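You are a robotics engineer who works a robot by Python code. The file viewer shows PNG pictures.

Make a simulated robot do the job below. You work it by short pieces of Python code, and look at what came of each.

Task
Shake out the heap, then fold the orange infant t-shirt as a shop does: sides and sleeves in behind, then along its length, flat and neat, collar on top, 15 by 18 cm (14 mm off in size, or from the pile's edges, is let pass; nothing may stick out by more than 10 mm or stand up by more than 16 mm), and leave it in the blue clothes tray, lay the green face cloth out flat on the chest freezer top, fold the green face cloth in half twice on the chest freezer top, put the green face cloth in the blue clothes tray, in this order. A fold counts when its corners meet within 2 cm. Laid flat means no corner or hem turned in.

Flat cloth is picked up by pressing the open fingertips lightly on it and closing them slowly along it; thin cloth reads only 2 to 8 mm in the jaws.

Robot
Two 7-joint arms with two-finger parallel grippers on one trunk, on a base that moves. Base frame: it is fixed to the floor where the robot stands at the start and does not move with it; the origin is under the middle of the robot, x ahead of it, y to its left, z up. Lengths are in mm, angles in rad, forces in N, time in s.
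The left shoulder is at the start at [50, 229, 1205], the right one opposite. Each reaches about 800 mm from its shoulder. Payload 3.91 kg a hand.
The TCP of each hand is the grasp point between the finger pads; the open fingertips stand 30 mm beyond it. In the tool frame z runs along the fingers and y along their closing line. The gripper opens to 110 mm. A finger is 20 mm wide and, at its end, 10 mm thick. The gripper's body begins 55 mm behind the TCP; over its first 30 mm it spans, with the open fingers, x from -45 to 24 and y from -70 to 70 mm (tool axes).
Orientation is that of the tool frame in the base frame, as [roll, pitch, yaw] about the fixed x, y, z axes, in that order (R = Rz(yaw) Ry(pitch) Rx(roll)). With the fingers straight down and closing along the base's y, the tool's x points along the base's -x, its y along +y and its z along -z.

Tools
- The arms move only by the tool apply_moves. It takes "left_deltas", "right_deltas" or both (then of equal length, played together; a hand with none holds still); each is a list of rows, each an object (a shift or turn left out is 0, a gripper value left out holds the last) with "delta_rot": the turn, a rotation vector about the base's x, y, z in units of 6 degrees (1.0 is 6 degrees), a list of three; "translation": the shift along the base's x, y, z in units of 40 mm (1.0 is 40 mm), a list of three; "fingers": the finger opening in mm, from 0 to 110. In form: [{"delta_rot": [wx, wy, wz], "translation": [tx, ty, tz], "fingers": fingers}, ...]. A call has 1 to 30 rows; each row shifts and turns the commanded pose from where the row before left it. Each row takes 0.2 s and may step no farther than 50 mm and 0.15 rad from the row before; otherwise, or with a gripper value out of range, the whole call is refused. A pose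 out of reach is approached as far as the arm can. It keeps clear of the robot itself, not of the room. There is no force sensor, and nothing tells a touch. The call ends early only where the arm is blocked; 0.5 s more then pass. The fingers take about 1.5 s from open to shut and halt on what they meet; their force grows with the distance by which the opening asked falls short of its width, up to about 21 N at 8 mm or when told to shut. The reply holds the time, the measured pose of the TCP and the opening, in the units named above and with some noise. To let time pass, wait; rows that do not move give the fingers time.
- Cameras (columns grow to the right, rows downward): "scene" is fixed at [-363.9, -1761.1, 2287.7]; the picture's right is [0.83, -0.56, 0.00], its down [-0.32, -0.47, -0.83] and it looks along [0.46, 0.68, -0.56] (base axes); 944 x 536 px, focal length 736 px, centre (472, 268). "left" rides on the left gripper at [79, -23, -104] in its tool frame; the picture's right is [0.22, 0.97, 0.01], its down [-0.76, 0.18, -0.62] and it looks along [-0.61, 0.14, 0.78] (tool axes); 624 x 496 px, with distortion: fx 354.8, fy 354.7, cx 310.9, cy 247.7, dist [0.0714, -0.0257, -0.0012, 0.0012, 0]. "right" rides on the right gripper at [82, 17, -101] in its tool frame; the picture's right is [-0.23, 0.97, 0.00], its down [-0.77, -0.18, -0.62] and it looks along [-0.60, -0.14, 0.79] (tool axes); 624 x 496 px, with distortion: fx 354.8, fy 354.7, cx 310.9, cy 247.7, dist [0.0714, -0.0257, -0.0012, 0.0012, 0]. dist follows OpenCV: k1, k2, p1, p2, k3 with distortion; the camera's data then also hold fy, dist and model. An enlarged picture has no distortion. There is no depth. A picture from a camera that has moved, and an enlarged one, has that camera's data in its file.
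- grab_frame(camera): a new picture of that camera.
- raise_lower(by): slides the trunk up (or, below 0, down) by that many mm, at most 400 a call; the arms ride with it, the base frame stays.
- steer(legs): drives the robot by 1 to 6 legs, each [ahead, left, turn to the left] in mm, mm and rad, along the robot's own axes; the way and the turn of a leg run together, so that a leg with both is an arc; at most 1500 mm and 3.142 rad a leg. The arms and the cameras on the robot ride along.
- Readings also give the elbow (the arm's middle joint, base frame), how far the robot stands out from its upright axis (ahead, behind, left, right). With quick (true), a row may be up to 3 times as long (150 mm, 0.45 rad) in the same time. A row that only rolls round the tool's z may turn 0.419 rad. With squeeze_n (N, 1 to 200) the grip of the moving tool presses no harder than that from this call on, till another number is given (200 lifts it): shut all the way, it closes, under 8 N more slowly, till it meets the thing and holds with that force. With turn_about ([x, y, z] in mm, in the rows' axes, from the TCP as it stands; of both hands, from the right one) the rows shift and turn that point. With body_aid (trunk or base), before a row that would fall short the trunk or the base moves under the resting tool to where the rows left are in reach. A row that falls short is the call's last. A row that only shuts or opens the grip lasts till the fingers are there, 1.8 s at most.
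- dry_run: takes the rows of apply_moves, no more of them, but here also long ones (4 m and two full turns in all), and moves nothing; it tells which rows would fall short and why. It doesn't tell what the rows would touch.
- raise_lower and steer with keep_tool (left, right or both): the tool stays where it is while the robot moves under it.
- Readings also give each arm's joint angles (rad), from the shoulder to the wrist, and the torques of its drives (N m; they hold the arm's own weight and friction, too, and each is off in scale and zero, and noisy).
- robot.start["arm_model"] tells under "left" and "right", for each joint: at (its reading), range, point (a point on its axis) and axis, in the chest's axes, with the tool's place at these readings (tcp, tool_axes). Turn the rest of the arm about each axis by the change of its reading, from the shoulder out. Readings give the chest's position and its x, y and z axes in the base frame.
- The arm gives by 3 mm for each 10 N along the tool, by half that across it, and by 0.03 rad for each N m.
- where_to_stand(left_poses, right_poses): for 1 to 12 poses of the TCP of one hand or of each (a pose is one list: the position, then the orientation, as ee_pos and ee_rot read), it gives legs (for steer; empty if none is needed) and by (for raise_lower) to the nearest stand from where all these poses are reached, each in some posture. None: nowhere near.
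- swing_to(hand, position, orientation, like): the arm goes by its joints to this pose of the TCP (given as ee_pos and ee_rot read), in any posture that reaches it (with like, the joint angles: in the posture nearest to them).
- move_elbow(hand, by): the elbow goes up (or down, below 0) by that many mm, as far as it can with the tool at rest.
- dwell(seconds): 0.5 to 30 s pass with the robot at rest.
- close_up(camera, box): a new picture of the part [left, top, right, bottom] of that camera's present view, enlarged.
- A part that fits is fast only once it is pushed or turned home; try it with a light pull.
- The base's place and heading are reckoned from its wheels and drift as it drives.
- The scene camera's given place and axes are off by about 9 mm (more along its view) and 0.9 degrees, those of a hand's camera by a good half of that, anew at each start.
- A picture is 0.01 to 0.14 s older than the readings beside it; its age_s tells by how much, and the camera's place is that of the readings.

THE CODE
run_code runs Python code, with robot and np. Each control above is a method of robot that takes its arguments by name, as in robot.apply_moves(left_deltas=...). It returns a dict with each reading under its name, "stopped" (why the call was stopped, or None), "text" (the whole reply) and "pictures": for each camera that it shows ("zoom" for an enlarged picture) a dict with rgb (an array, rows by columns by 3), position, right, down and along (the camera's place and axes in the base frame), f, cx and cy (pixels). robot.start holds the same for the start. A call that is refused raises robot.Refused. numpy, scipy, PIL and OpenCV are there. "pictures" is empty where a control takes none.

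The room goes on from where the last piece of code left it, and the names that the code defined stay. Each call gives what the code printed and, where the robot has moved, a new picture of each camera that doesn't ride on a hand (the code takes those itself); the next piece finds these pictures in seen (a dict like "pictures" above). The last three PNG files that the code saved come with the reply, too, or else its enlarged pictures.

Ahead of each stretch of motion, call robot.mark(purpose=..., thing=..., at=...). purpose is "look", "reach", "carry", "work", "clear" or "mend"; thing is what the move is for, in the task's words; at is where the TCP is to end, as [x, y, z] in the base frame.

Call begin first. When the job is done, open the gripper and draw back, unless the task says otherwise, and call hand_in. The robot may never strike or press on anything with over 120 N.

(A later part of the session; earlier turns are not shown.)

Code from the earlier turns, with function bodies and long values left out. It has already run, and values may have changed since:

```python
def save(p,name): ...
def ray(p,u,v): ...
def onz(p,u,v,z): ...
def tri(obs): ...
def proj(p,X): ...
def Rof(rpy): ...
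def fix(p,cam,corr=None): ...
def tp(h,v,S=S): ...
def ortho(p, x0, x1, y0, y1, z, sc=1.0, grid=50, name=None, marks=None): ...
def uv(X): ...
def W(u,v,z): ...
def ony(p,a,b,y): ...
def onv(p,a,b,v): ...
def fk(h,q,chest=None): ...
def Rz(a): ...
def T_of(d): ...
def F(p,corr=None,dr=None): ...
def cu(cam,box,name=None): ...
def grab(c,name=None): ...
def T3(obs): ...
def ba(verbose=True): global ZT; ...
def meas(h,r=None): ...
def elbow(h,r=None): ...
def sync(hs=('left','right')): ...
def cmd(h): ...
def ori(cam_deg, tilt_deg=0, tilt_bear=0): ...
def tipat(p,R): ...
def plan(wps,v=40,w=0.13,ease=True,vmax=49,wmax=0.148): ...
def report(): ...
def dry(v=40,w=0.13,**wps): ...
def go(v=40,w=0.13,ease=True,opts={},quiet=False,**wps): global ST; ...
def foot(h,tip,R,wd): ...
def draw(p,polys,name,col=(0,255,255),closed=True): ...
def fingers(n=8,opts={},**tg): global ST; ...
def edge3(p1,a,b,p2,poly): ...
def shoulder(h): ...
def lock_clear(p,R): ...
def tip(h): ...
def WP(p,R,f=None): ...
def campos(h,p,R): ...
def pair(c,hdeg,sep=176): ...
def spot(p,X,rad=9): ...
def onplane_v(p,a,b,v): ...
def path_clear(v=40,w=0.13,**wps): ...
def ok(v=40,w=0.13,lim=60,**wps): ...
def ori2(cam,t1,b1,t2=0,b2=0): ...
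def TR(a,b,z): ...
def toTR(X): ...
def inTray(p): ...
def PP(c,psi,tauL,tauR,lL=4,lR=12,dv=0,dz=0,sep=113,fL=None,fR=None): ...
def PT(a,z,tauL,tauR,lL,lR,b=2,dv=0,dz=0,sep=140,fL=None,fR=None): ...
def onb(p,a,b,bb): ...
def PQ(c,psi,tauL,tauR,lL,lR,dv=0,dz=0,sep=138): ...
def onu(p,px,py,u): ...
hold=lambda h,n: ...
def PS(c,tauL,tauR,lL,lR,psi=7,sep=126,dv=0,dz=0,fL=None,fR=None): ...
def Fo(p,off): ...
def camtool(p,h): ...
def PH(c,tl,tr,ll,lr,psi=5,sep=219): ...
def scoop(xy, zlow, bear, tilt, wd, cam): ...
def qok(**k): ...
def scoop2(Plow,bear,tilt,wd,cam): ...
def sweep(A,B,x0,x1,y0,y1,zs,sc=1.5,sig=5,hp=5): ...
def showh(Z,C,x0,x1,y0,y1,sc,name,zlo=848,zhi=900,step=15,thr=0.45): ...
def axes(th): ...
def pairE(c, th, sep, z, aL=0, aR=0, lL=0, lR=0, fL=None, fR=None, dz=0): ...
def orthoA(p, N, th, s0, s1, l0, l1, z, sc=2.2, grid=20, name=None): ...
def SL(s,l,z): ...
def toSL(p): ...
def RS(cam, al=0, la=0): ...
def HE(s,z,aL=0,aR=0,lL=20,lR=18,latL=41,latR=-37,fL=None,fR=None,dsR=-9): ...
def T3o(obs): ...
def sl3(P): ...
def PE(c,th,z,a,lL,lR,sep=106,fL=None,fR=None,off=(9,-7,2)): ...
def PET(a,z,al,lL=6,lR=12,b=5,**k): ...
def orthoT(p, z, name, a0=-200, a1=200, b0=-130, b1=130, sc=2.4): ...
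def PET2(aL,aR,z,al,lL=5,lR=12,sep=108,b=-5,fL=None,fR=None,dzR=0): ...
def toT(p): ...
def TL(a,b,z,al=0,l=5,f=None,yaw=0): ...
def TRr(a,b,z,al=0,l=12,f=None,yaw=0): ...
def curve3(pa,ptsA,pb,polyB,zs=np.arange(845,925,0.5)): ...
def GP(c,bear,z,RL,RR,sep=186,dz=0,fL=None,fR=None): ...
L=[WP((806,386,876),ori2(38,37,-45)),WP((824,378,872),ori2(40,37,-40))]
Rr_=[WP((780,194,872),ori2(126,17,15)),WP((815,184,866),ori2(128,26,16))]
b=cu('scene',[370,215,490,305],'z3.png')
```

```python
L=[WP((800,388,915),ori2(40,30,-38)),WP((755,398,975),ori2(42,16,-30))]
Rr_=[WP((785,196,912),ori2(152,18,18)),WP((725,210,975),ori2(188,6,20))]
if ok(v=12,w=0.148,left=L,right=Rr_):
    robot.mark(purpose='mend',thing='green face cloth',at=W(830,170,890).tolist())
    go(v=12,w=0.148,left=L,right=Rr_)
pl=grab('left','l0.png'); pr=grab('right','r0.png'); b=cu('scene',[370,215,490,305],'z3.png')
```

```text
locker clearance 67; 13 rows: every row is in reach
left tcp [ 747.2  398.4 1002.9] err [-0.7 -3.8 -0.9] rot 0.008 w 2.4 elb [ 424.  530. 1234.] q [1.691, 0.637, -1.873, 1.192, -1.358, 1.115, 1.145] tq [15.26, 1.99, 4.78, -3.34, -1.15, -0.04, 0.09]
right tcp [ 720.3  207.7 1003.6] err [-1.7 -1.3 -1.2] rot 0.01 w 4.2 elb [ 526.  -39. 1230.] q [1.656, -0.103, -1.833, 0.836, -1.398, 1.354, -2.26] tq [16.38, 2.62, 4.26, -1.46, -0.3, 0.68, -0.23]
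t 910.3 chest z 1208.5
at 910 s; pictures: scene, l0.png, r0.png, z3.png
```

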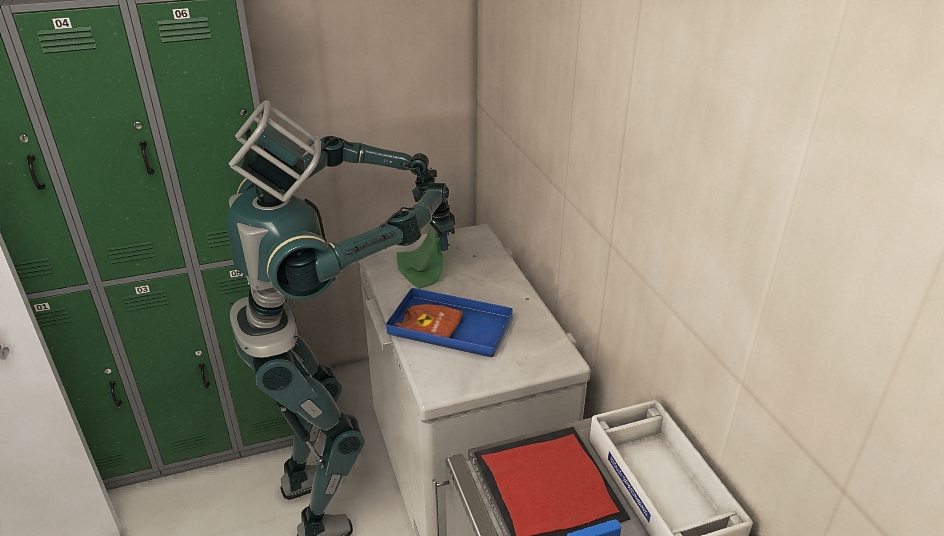

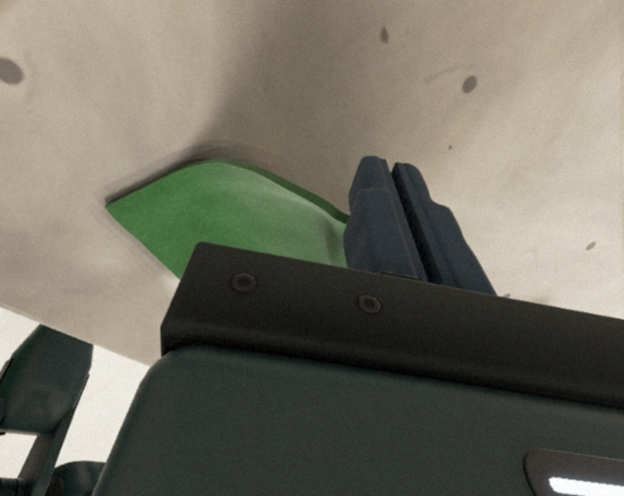

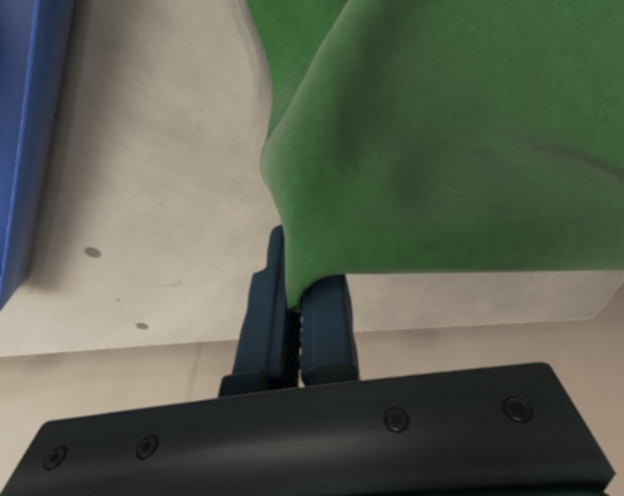

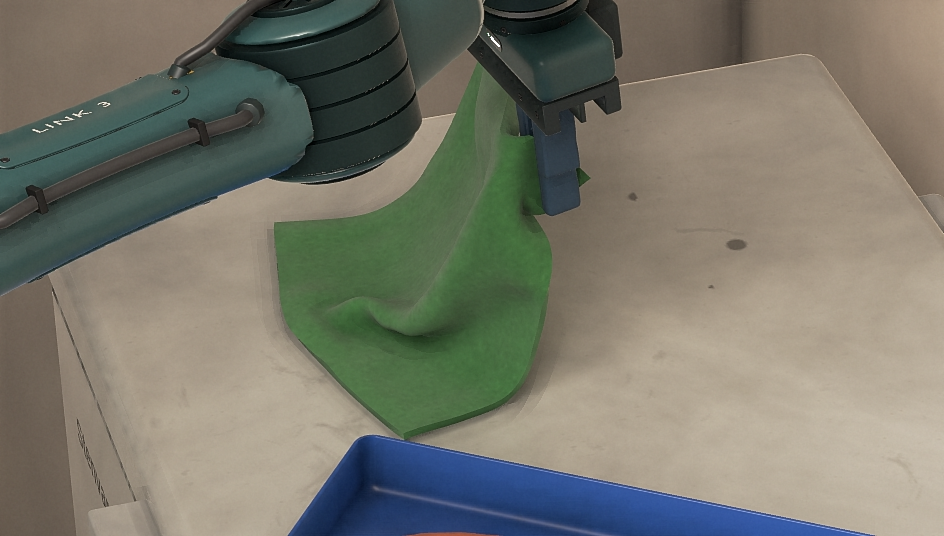

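```python
L=[WP((790,368,945),ori2(42,24,-28)),WP((825,342,905),ori2(42,32,-28)),WP((846,326,872),ori2(42,37,-30))]
Rr_=[WP((762,182,942),ori2(188,10,20)),WP((800,156,900),ori2(186,17,20)),WP((822,138,862),ori2(182,21,18))]
if ok(v=11,w=0.148,left=L,right=Rr_): go(v=11,w=0.148,left=L,right=Rr_)
pl=grab('left','l0.png'); pr=grab('right','r0.png'); b=cu('scene',[380,220,500,310],'z3.png')
```

```text
locker clearance 68; 16 rows: every row is in reach
left tcp [829.5 331.5 895.1] err [-0.9 -3.5 -0.9] rot 0.005 w 2.4 elb [ 456.  466. 1141.] q [1.351, 0.4, -1.737, 0.827, -1.361, 0.625, 0.956] tq [16.93, 3.52, 4.49, -2.64, -0.55, -0.74, 0.12]
right tcp [811.1 133.4 889.8] err [-0.7 -1.3 -0.2] rot 0.006 w 4.2 elb [ 530.  -73. 1160.] q [1.436, 0.007, -1.92, 0.695, -1.588, 0.929, -2.299] tq [16.03, 1.35, 3.8, -2.08, -0.31, 0.28, -0.18]
t 914.0 chest z 1208.5
at 914 s; pictures: scene, l0.png, r0.png, z3.png
```

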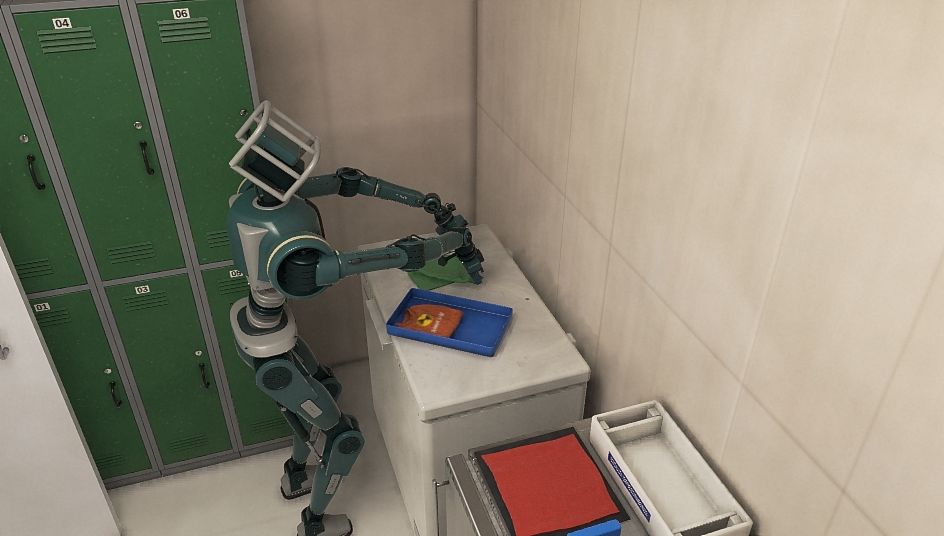

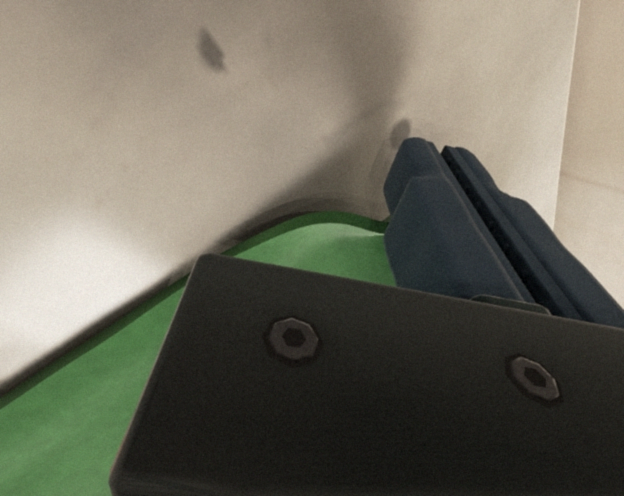

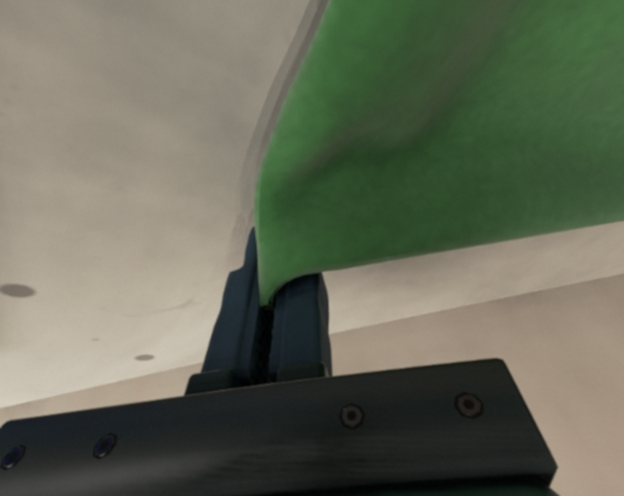

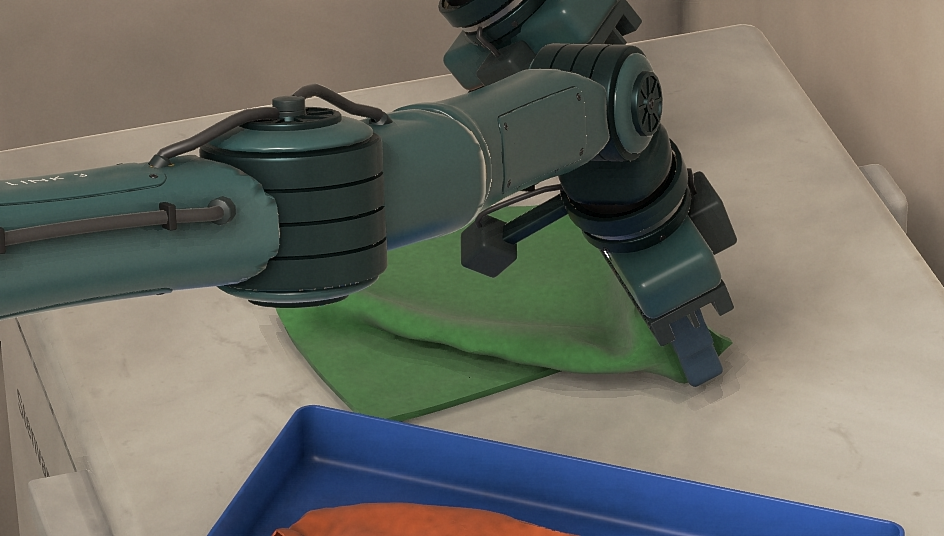

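```python
L=[WP((834,386,872),ori2(42,37,-35)),(None,None,None),(None,None,None),(None,None,None),(None,None,None)]
Rq=ori2(182,23,20)
Rr_=[WP((812,200,862),Rq),WP((812,192,861),Rq,20),WP((818,160,860),Rq,20),WP((812,150,900),ori2(178,19,18),24),WP((730,165,960),ori2(165,4,18),36)]
if ok(v=[9,3,9,14,22],left=L,right=Rr_):
    robot.mark(purpose='clear',thing='green face cloth',at=W(*Rr_[-1][0]).tolist())
    go(v=[9,3,9,14,22],left=L,right=Rr_)
pl=grab('left','l0.png'); pr=grab('right','r0.png'); b=cu('scene',[380,220,500,310],'z3.png')
```

```text
locker clearance 80; 22 rows: every row is in reach
left tcp [818.9 394.1 894.5] err [-0.3 -2.3 -1.5] rot 0.003 w 2.4 elb [ 440.  494. 1133.] q [1.306, 0.501, -1.618, 0.777, -1.23, 0.719, 0.709] tq [16.84, 1.22, 4.89, 0.06, 0.09, -0.54, 0.14]
right tcp [727.3 161.2 989.4] err [-0.7 -3.2 -0.5] rot 0.011 w 35.6 elb [ 533.  -75. 1230.] q [1.665, 0.016, -1.881, 0.935, -1.36, 1.333, -1.887] tq [15.47, 0.18, 5.45, -1.82, 0.01, -0.22, -0.15]
t 919.2 chest z 1207.4
at 919 s; pictures: scene, l0.png, r0.png, z3.png
```

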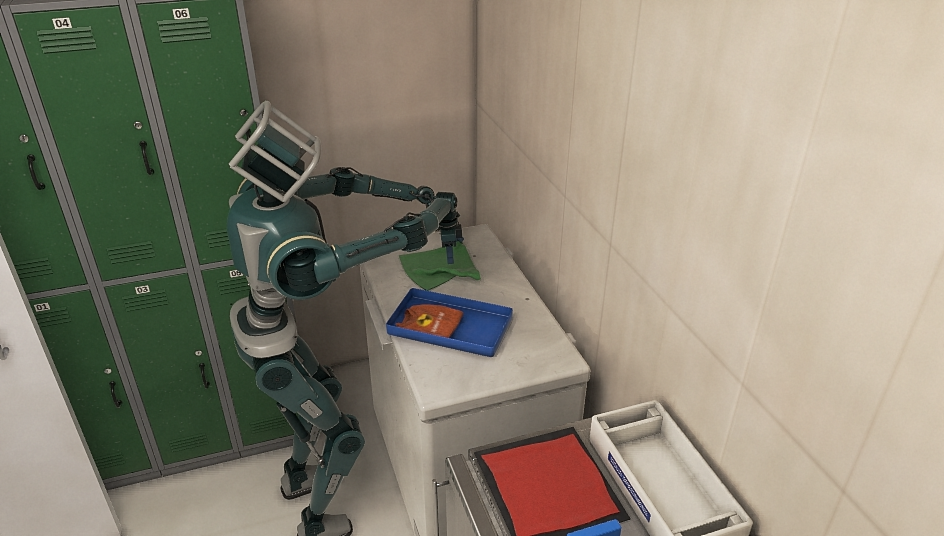

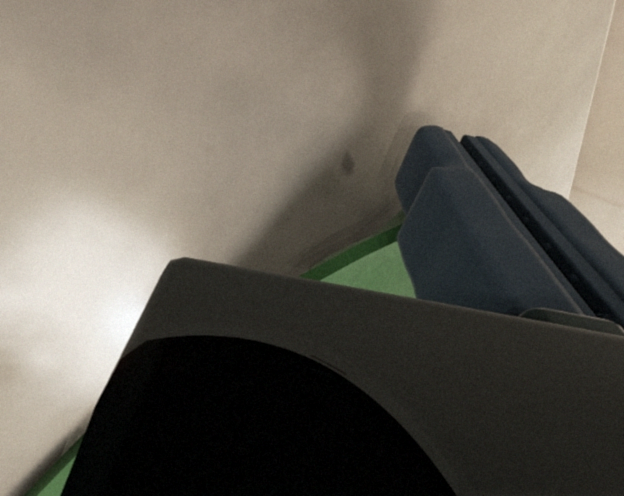

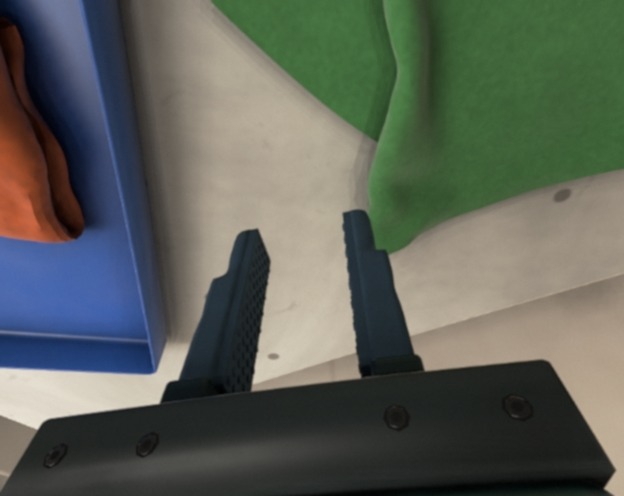

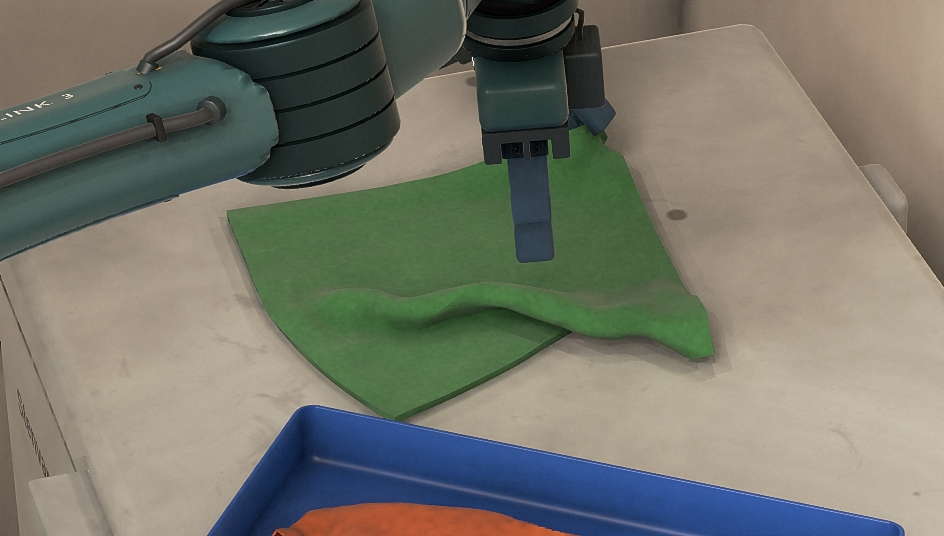

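```python
ortho(F(b),540,900,90,470,853,2,name='o1.png')
for nm,xy in dict(g3=(227,211),g4=(396,420),FR=(712,356),hid=(570,331)).items(): print(nm,onz(F(b),*xy,853))
```

```text
g3 [604.10302897 407.97344028 853.        ]
g4 [640.48867007 164.74348025 853.        ]
FR [830.44084679 167.25008976 853.        ]
hid [760.88021052 218.02648578 853.        ]
at 919 s; pictures: o1.png
```

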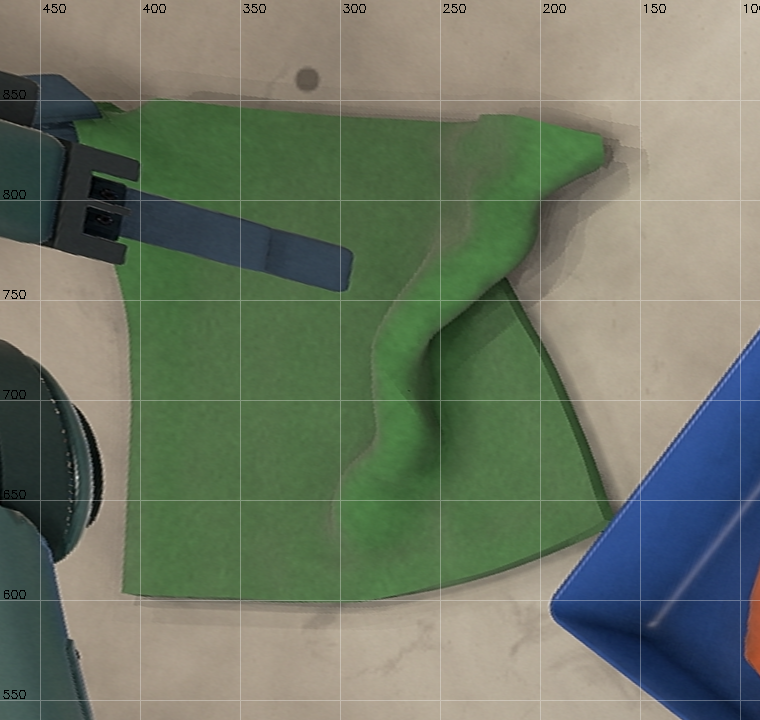

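```python
Rp=ori(157)
c0=np.array([640,165.]); d0=np.array([np.cos(np.radians(67)),np.sin(np.radians(67))]); OR=np.array([6,-4.])
cp=c0+d0*42+OR
Rr_=[WP((*(cp+[15,-5]),915),Rp,30),WP((*cp,880),Rp,30),WP((*cp,855),Rp,30)]
if ok(v=[20,12,7],right=Rr_):
    robot.mark(purpose='reach',thing='green face cloth',at=W(*Rr_[-1][0]).tolist())
    go(v=[20,12,7],right=Rr_)
pr=grab('right','r0.png'); b=cu('scene',[380,220,500,310],'z3.png')
```

```text
locker clearance 999; 12 rows: every row is in reach
left tcp [818.7 394.3 894.7] err [-0.5 -2.1 -1.3] rot 0.003 w 2.4 elb [ 440.  494. 1133.] q [1.306, 0.501, -1.618, 0.775, -1.23, 0.719, 0.709] tq [16.24, 0.9, 4.92, -0.44, 0.18, -0.51, 0.08]
right tcp [661.6 197.  885.1] err [-0.8 -2.7  0.1] rot 0.01 w 30.6 elb [ 527.  -50. 1178.] q [1.499, -0.068, -1.96, 0.995, -1.421, 1.22, -1.59] tq [13.03, -0.6, 4.53, -0.84, 0.01, -0.36, -0.07]
t 922.1 chest z 1207.4
at 922 s; pictures: scene, r0.png, z3.png
```

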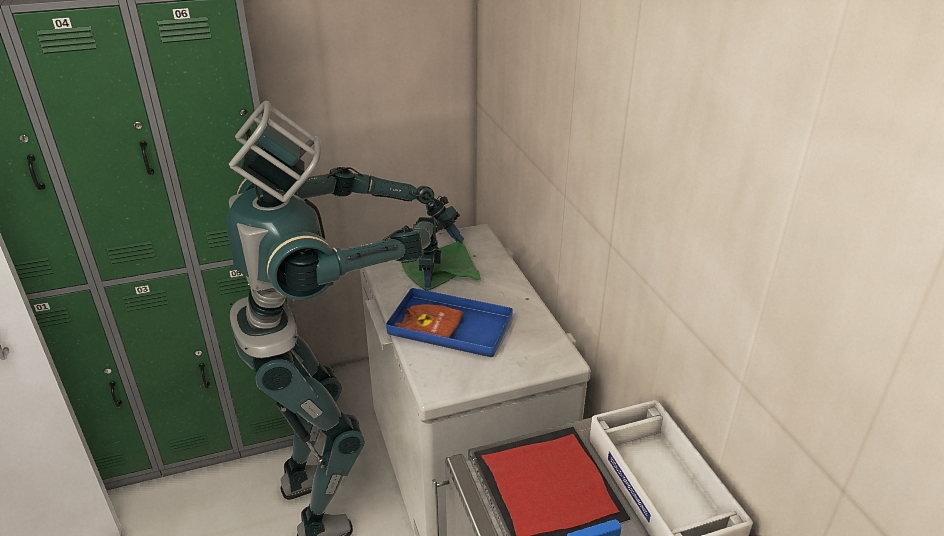

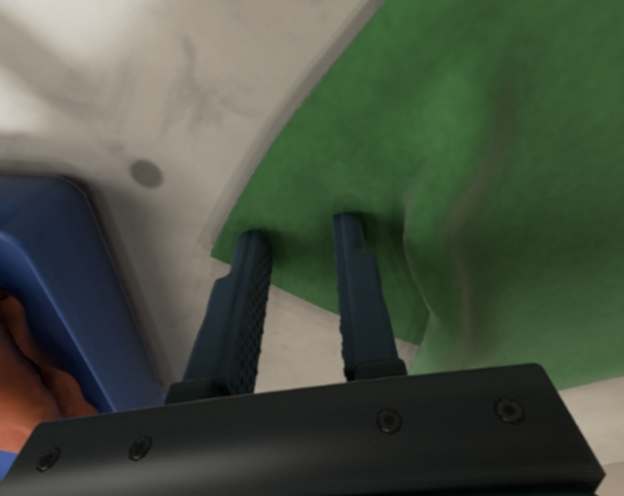

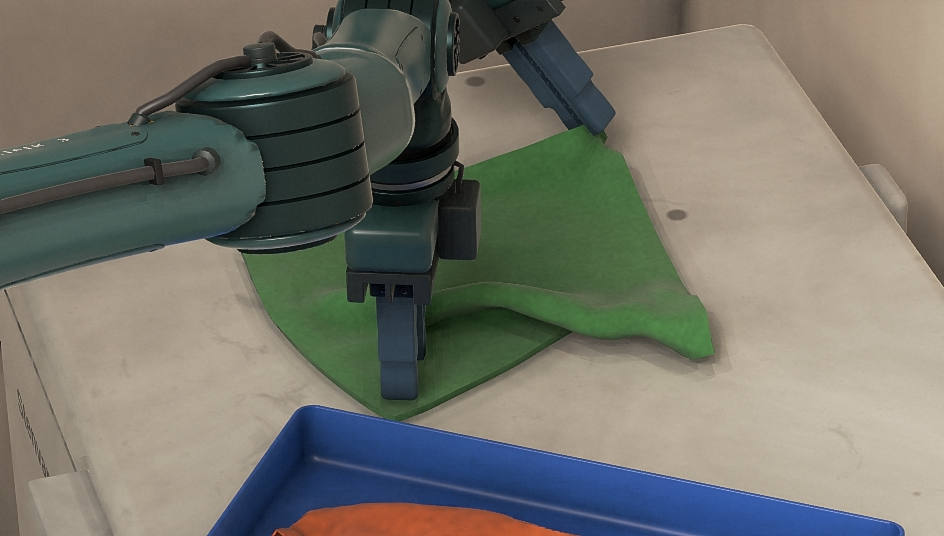

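```python
L=[WP((832,398,872),ori2(42,37,-35)),WP((825,414,868),ori2(42,37,-38))]
Rr_=[WP((628,201,854.5),ori(140)),WP((606,219,854.5),ori(129))]
if ok(v=8,left=L,right=Rr_):
    robot.mark(purpose='work',thing='green face cloth',at=W(*Rr_[-1][0]).tolist())
    go(v=8,left=L,right=Rr_)
pr=grab('right','r0.png'); b=cu('scene',[380,220,500,310],'z3.png')
```

```text
locker clearance 77; 9 rows: every row is in reach
left tcp [810.3 423.2 890.2] err [-0.4 -2.  -1.8] rot 0.008 w 2.4 elb [ 432.  503. 1127.] q [1.278, 0.536, -1.564, 0.73, -1.171, 0.777, 0.595] tq [16.65, 1.65, 4.77, -0.22, 0.14, -0.47, 0.19]
right tcp [606.3 215.9 885.1] err [ 0.3 -3.1  0.6] rot 0.005 w 29.7 elb [ 528.  -48. 1193.] q [1.552, -0.075, -2.009, 1.211, -1.431, 1.162, -0.892] tq [11.89, -0.71, 5.21, -0.44, 0.24, -0.32, -0.1]
t 924.3 chest z 1207.3
at 924 s; pictures: scene, r0.png, z3.png
```

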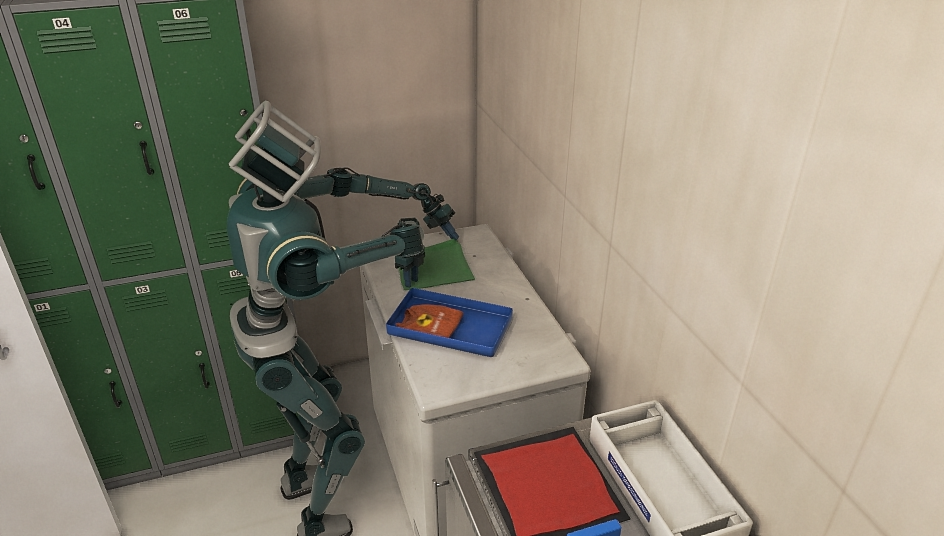

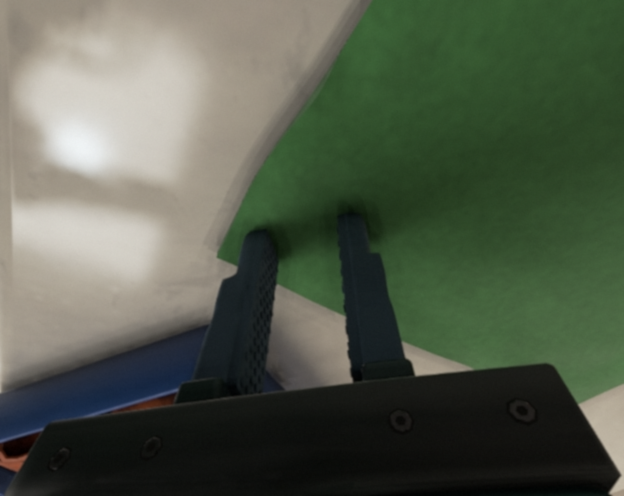

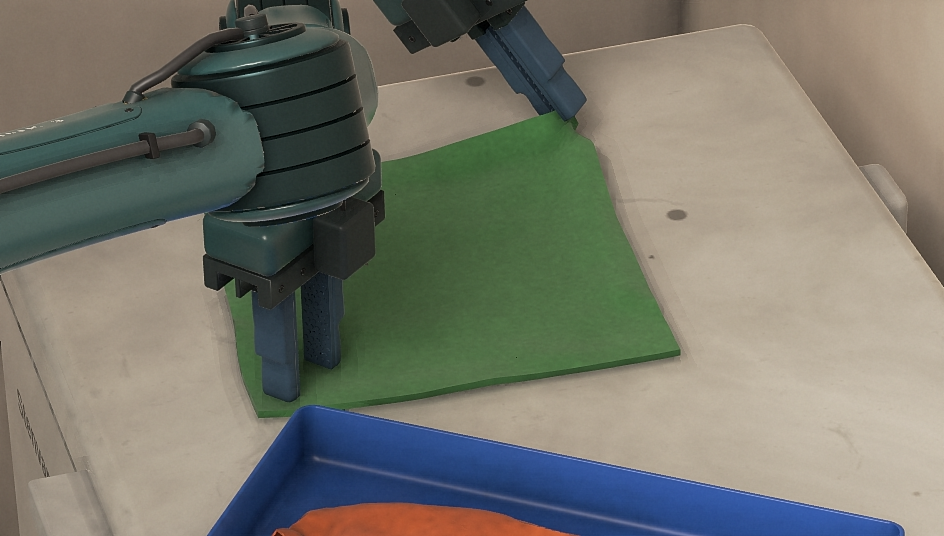

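```python
Rl=ori2(42,37,-38)
L=[WP((827,413,871),Rl,16),WP((846,434,872),Rl,16),WP((835,440,915),ori2(46,34,-32),20),WP((740,425,965),ori2(70,10,20),36),WP((655,415,965),ori2(85,14,100),40)]
Rr_=[(None,None,None),(None,None,None),WP((604,220,885),ori(127),32),WP((592,226,935),ori(105),36),WP((585,232,960),ori(85),40)]
if ok(v=[2,10,16,24,24],left=L,right=Rr_):
    robot.mark(purpose='clear',thing='green face cloth',at=W(*L[-1][0]).tolist())
    go(v=[2,10,16,24,24],left=L,right=Rr_)
robot.dwell(seconds=1.0)
pl=grab('left','l0.png'); pr=grab('right','r0.png'); b=cu('scene',[380,220,500,310],'z3.png')
```

```text
locker clearance 67; 17 rows: every row is in reach
left tcp [656.5 406.1 993.1] err [ 0.3 -1.7 -1. ] rot 0.003 w 40.3 elb [ 425.  522. 1265.] q [1.827, 0.597, -2.07, 1.447, -1.47, 1.438, 2.178] tq [13.95, -1.34, 6.06, -2.06, -0.19, 0.19, 0.06]
right tcp [584.7 229.  989.2] err [-0.3 -3.  -0.8] rot 0.008 w 42.7 elb [ 525.  -54. 1261.] q [1.768, -0.054, -1.915, 1.351, -1.281, 1.278, -0.056] tq [13.6, 1.72, 6.47, -1.61, 0.06, -0.12, -0.07]
t 928.5 chest z 1206.7
at 930 s; pictures: scene, l0.png, r0.png, z3.png
```

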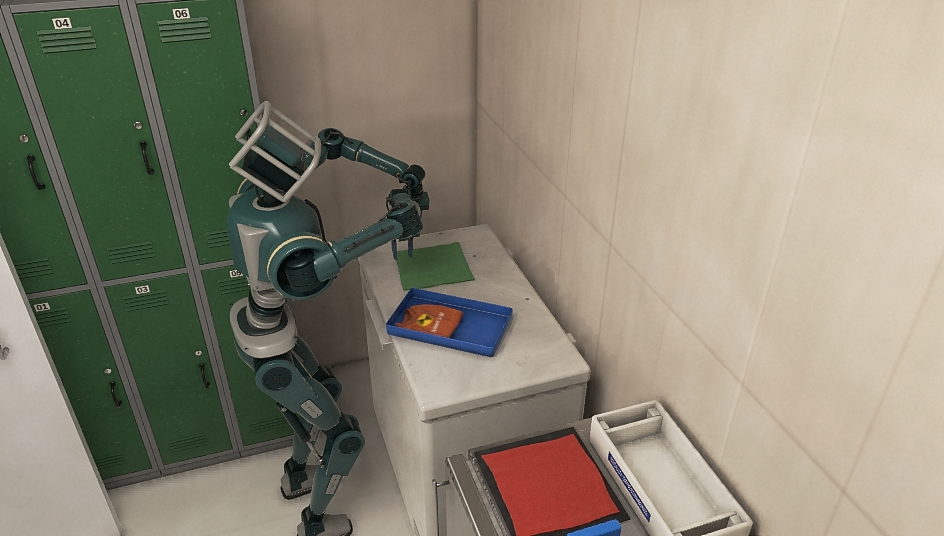

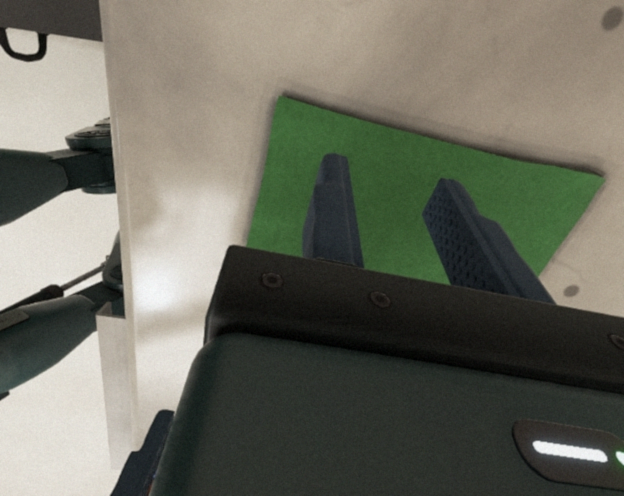

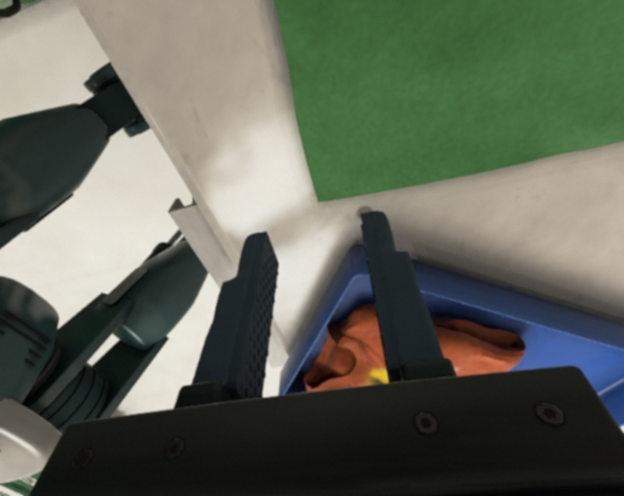

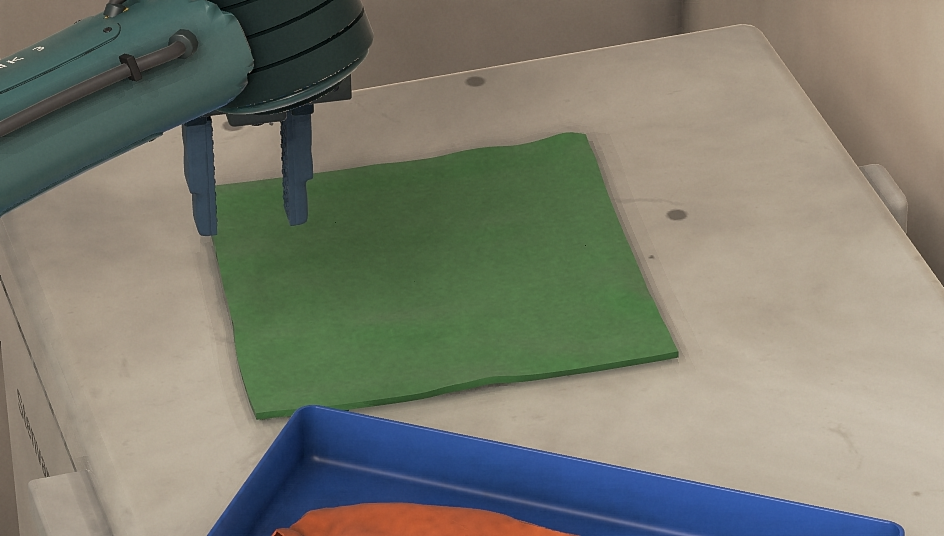

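```python
S4={nm:onz(F(b),*xy,854)[:2] for nm,xy in dict(NR=(256,414),FR=(678,352),FL=(586,134),NL=(215,186)).items()}
print({k:v.round() for k,v in S4.items()})
print('left NL',onz(F(pl),280,96,854),'FL',onz(F(pl),605,176,854),'right NR',onz(F(pr),318,202,856))
for a_,b_ in (('NR','FR'),('FR','FL'),('FL','NL'),('NL','NR'),('NR','FL'),('NL','FR')): print(a_,b_,np.linalg.norm(S4[a_]-S4[b_]).round())
ortho(F(pl),520,900,300,500,854,2.2,name='o1.png'); ortho(F(pr),520,760,130,330,856,2.6,name='o2.png')
z2=cu('scene',[445,228,475,252],'z2.png')
```

```text
{'NR': array([567., 195.]), 'FR': array([813., 176.]), 'FL': array([837., 421.]), 'NL': array([604., 436.])}
left NL [594.98427792 437.15522289 854.        ] FL [829.95744965 416.26130037 854.        ] right NR [573.30249737 190.30984705 856.        ]
NR FR 247.0
FR FL 246.0
FL NL 234.0
NL NR 245.0
NR FL 352.0
NL FR 334.0
at 930 s; pictures: o1.png, o2.png, z2.png
```

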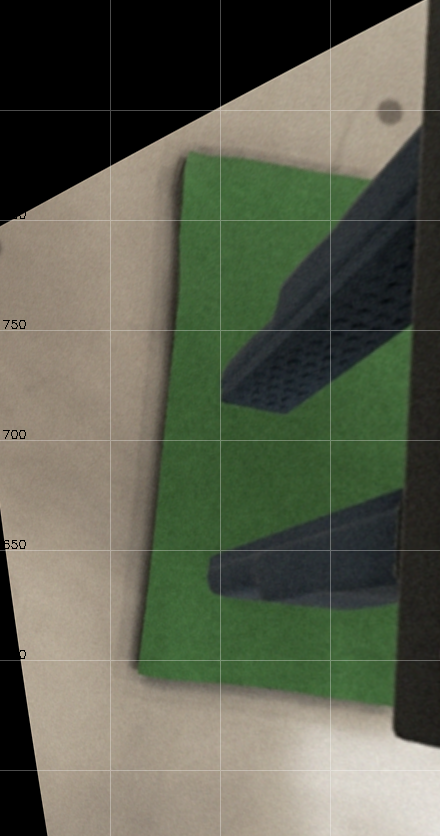

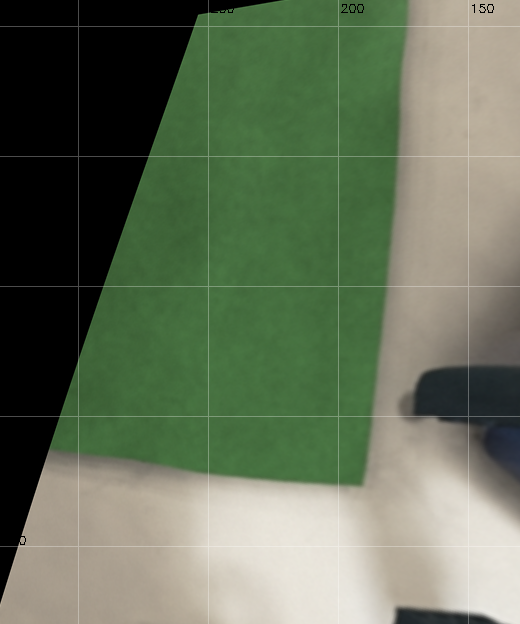

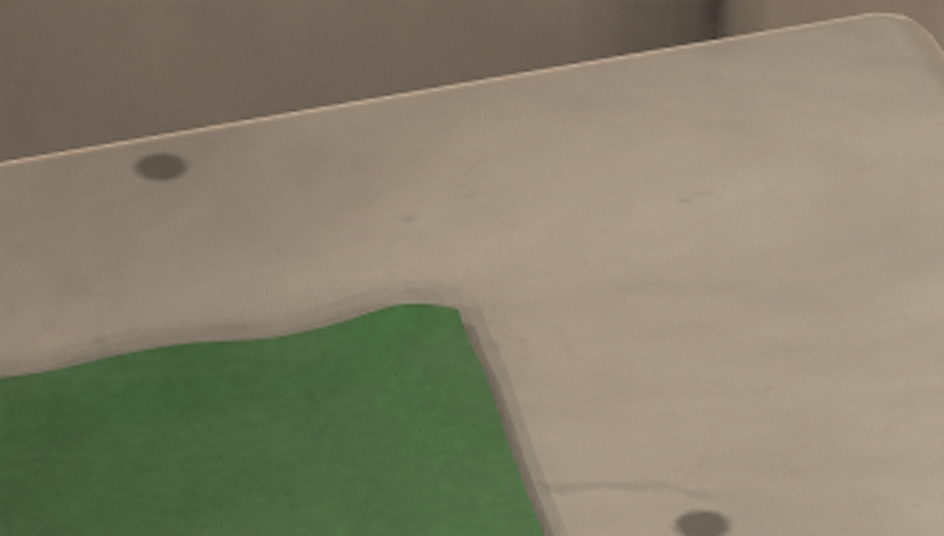

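```python
def RF(fb,af,le):   # closing along bearing fb; camera toward the left (+e); af: fingers point along +f, le: along +e
    return ori2(fb+90,af,fb,le,fb+90)
RLf=RF(-7,-3,20); RRf=RF(-6,0,18)
L=[WP((606,404,900),RLf,34),WP((599,402,856),RLf,34)]
Rr_=[WP((584,226,900),RRf,34),WP((584,225,858),RRf,34)]
if ok(v=[18,9],left=L,right=Rr_):
    robot.mark(purpose='reach',thing='green face cloth',at=W(*L[-1][0]).tolist())
    go(v=[18,9],left=L,right=Rr_)
pl=grab('left','l0.png'); pr=grab('right','r0.png'); b=cu('scene',[380,220,500,310],'z3.png')
```

```text
locker clearance 61; 11 rows: every row is in reach
left tcp [599.5 389.7 883.1] err [ 0.3 -1.9 -1.1] rot 0.003 w 34.1 elb [ 434.  520. 1216.] q [1.644, 0.585, -2.154, 1.644, -1.749, 1.326, 2.47] tq [12.86, 0.14, 5.01, -0.47, -0.3, 0.12, 0.14]
right tcp [581.8 212.5 886.4] err [-1.2 -3.3 -0.1] rot 0.002 w 34.5 elb [ 537. -113. 1200.] q [1.574, 0.136, -2.032, 1.541, -1.564, 0.794, 0.037] tq [12.79, 0.44, 6.09, -0.15, -0.01, -0.4, -0.09]
t 932.2 chest z 1207.6
at 932 s; pictures: scene, l0.png, r0.png, z3.png
```

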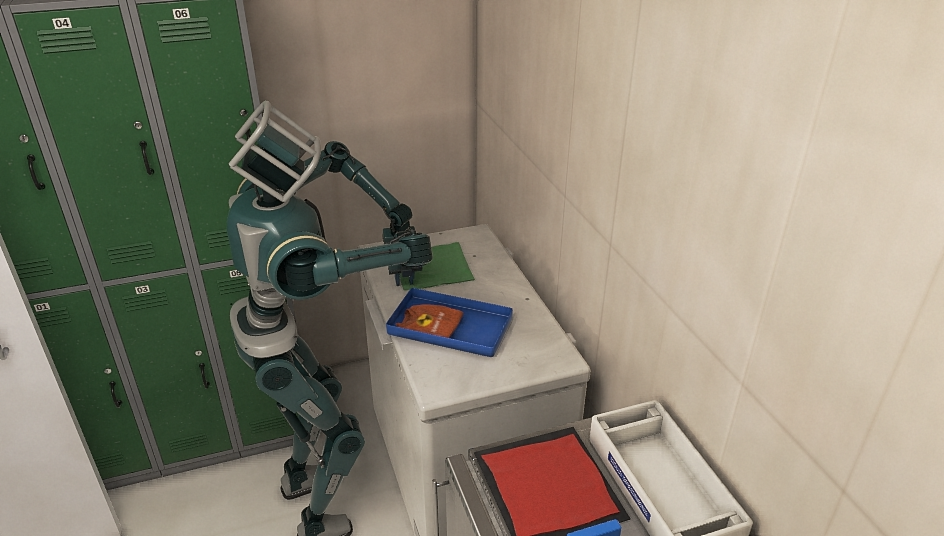

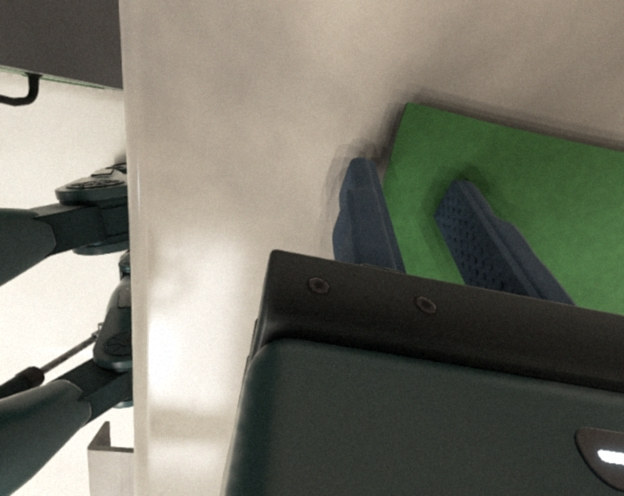

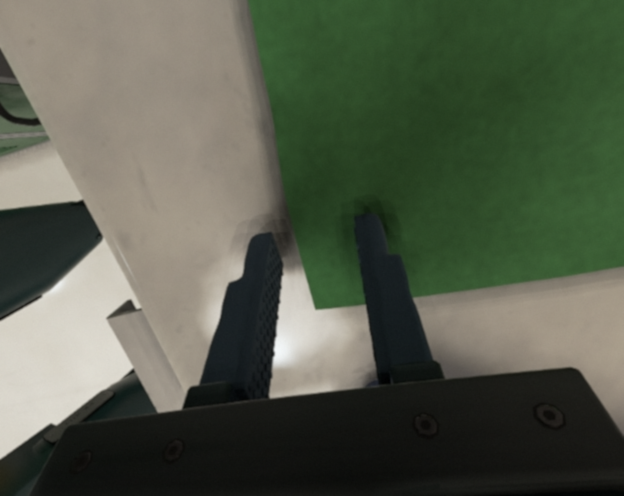

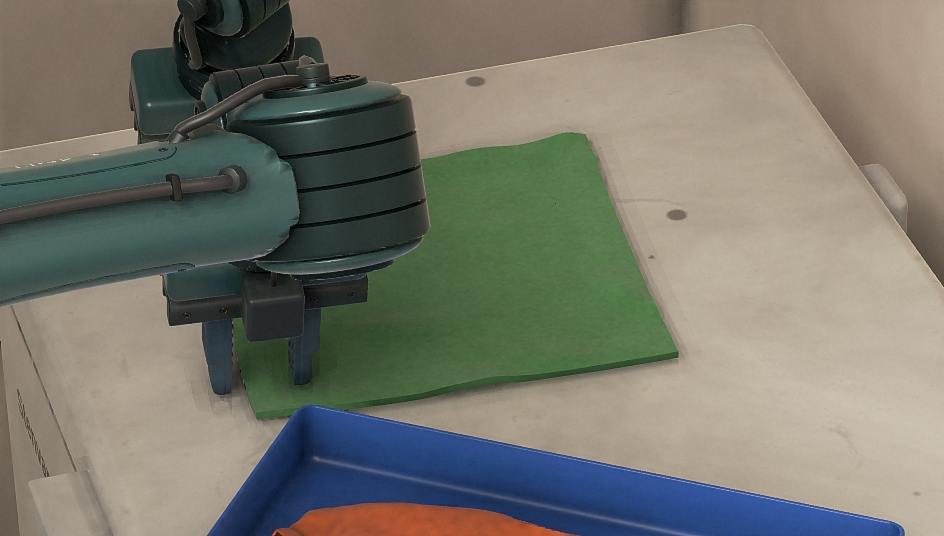

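```python
go(v=[3,0.3],left=[WP((599,402,853.5),RLf,34),WP((600,402,853),RLf,0)],right=[WP((584,225,855.5),RRf,34),WP((585,225,855),RRf,0)],ease=False)
L=[WP((588,403,880),RF(-7,-6,21))]; Rr_=[WP((573,226,882),RRf)]
if ok(v=9,left=L,right=Rr_):
    robot.mark(purpose='work',thing='green face cloth',at=W(755,215,890).tolist())
    go(v=9,left=L,right=Rr_)
pl=grab('left','l0.png'); pr=grab('right','r0.png'); b=cu('scene',[380,220,500,310],'z3.png')
```

```text
left tcp [600.7 389.1 881.9] err [ 0.5 -2.5  0.7] rot 0.007 w 4.0 elb [ 434.  518. 1215.] q [1.639, 0.578, -2.152, 1.635, -1.751, 1.328, 2.468] tq [11.29, -0.2, 4.21, -0.49, 0.11, 0.24, 0.07]
right tcp [583.5 213.3 885.7] err [-0.6 -2.5  2.2] rot 0.003 w 4.4 elb [ 537. -111. 1199.] q [1.571, 0.129, -2.032, 1.531, -1.56, 0.799, 0.033] tq [10.96, -0.51, 4.77, -0.09, 0.2, -0.17, -0.13]
t 934.5 chest z 1207.6
locker clearance 62; 5 rows: every row is in reach
left tcp [590.3 390.5 907. ] err [ 0.6 -1.5 -0.8] rot 0.004 w 4.0 elb [ 431.  522. 1228.] q [1.688, 0.595, -2.136, 1.674, -1.686, 1.41, 2.445] tq [12.94, -1.03, 5.5, -1.16, -0.09, 0.52, 0.04]
right tcp [571.5 213.9 910.2] err [-0.5 -2.9 -0.3] rot 0.006 w 4.4 elb [ 537. -116. 1216.] q [1.623, 0.147, -2.007, 1.607, -1.553, 0.829, 0.086] tq [13.09, 0.82, 6.84, -0.62, 0.05, -0.47, -0.18]
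t 935.9 chest z 1207.6
at 936 s; pictures: scene, l0.png, r0.png, z3.png
```

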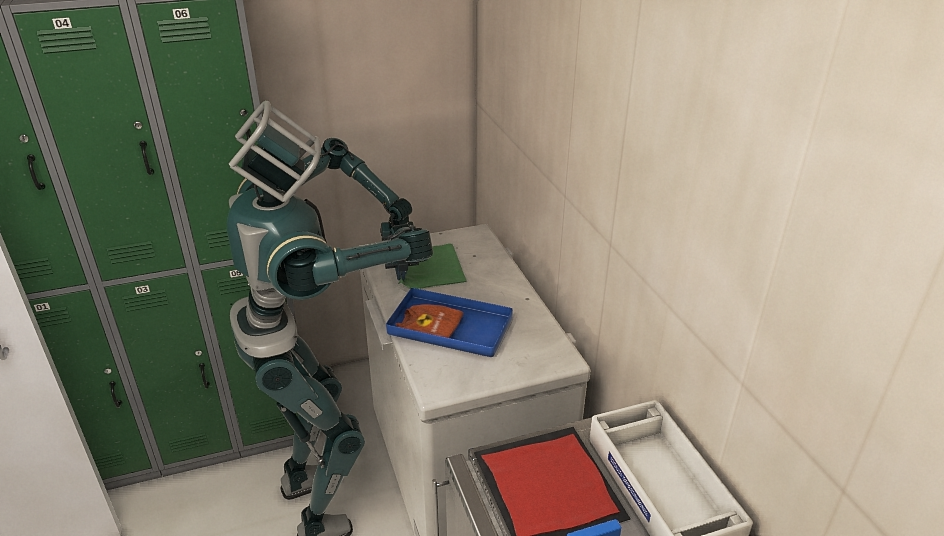

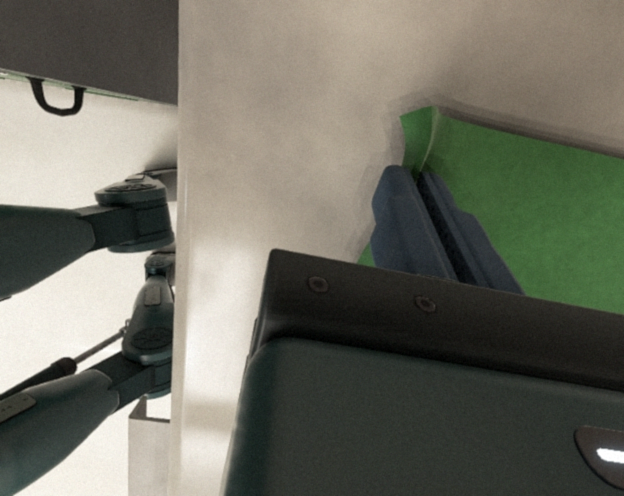

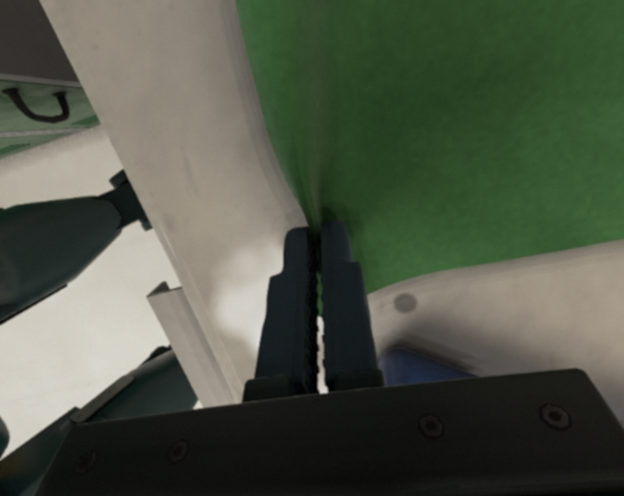

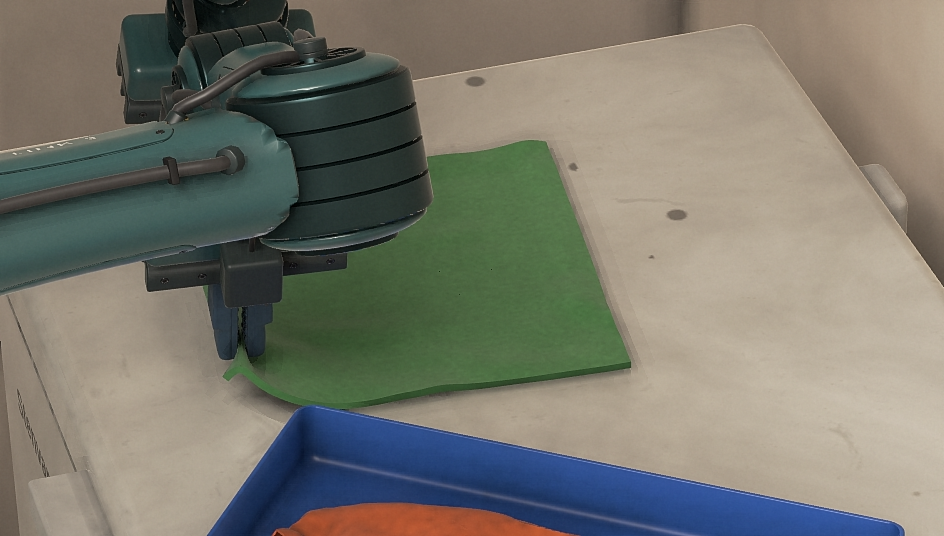

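```python
L=[WP((584,403,900),RF(-7,-8,21)),WP((612,401,928),RF(-7,-2,18)),WP((668,397,944),RF(-7,0,10)),WP((722,393,922),RF(-7,0,4)),WP((752,390,886),RF(-7,0,2))]
Rr_=[WP((569,226,902),RRf),WP((600,224,930),RRf),WP((660,220,946),RRf),WP((717,216,924),RF(-6,0,19)),WP((748,213,888),RF(-6,0,21))]
if ok(v=14,left=L,right=Rr_): go(v=14,left=L,right=Rr_)
pl=grab('left','l0.png'); pr=grab('right','r0.png'); b=cu('scene',[400,225,500,300],'z3.png')
```

```text
locker clearance 61; 18 rows: every row is in reach
left tcp [751.9 387.1 913.9] err [ 0.1 -1.8 -2.1] rot 0.004 w 4.0 elb [ 470.  451. 1181.] q [1.503, 0.342, -1.876, 0.77, -1.41, 1.307, 1.772] tq [16.44, -0.26, 4.16, -2.0, -0.18, -0.04, 0.04]
right tcp [746.5 199.6 915.2] err [-0.4 -2.7 -0.8] rot 0.008 w 4.4 elb [ 530.  -70. 1164.] q [1.443, -0.002, -1.794, 0.731, -1.241, 1.049, -0.726] tq [16.3, -0.01, 4.97, -0.19, 0.16, -0.5, -0.1]
t 939.9 chest z 1207.8
at 940 s; pictures: scene, l0.png, r0.png, z3.png
```

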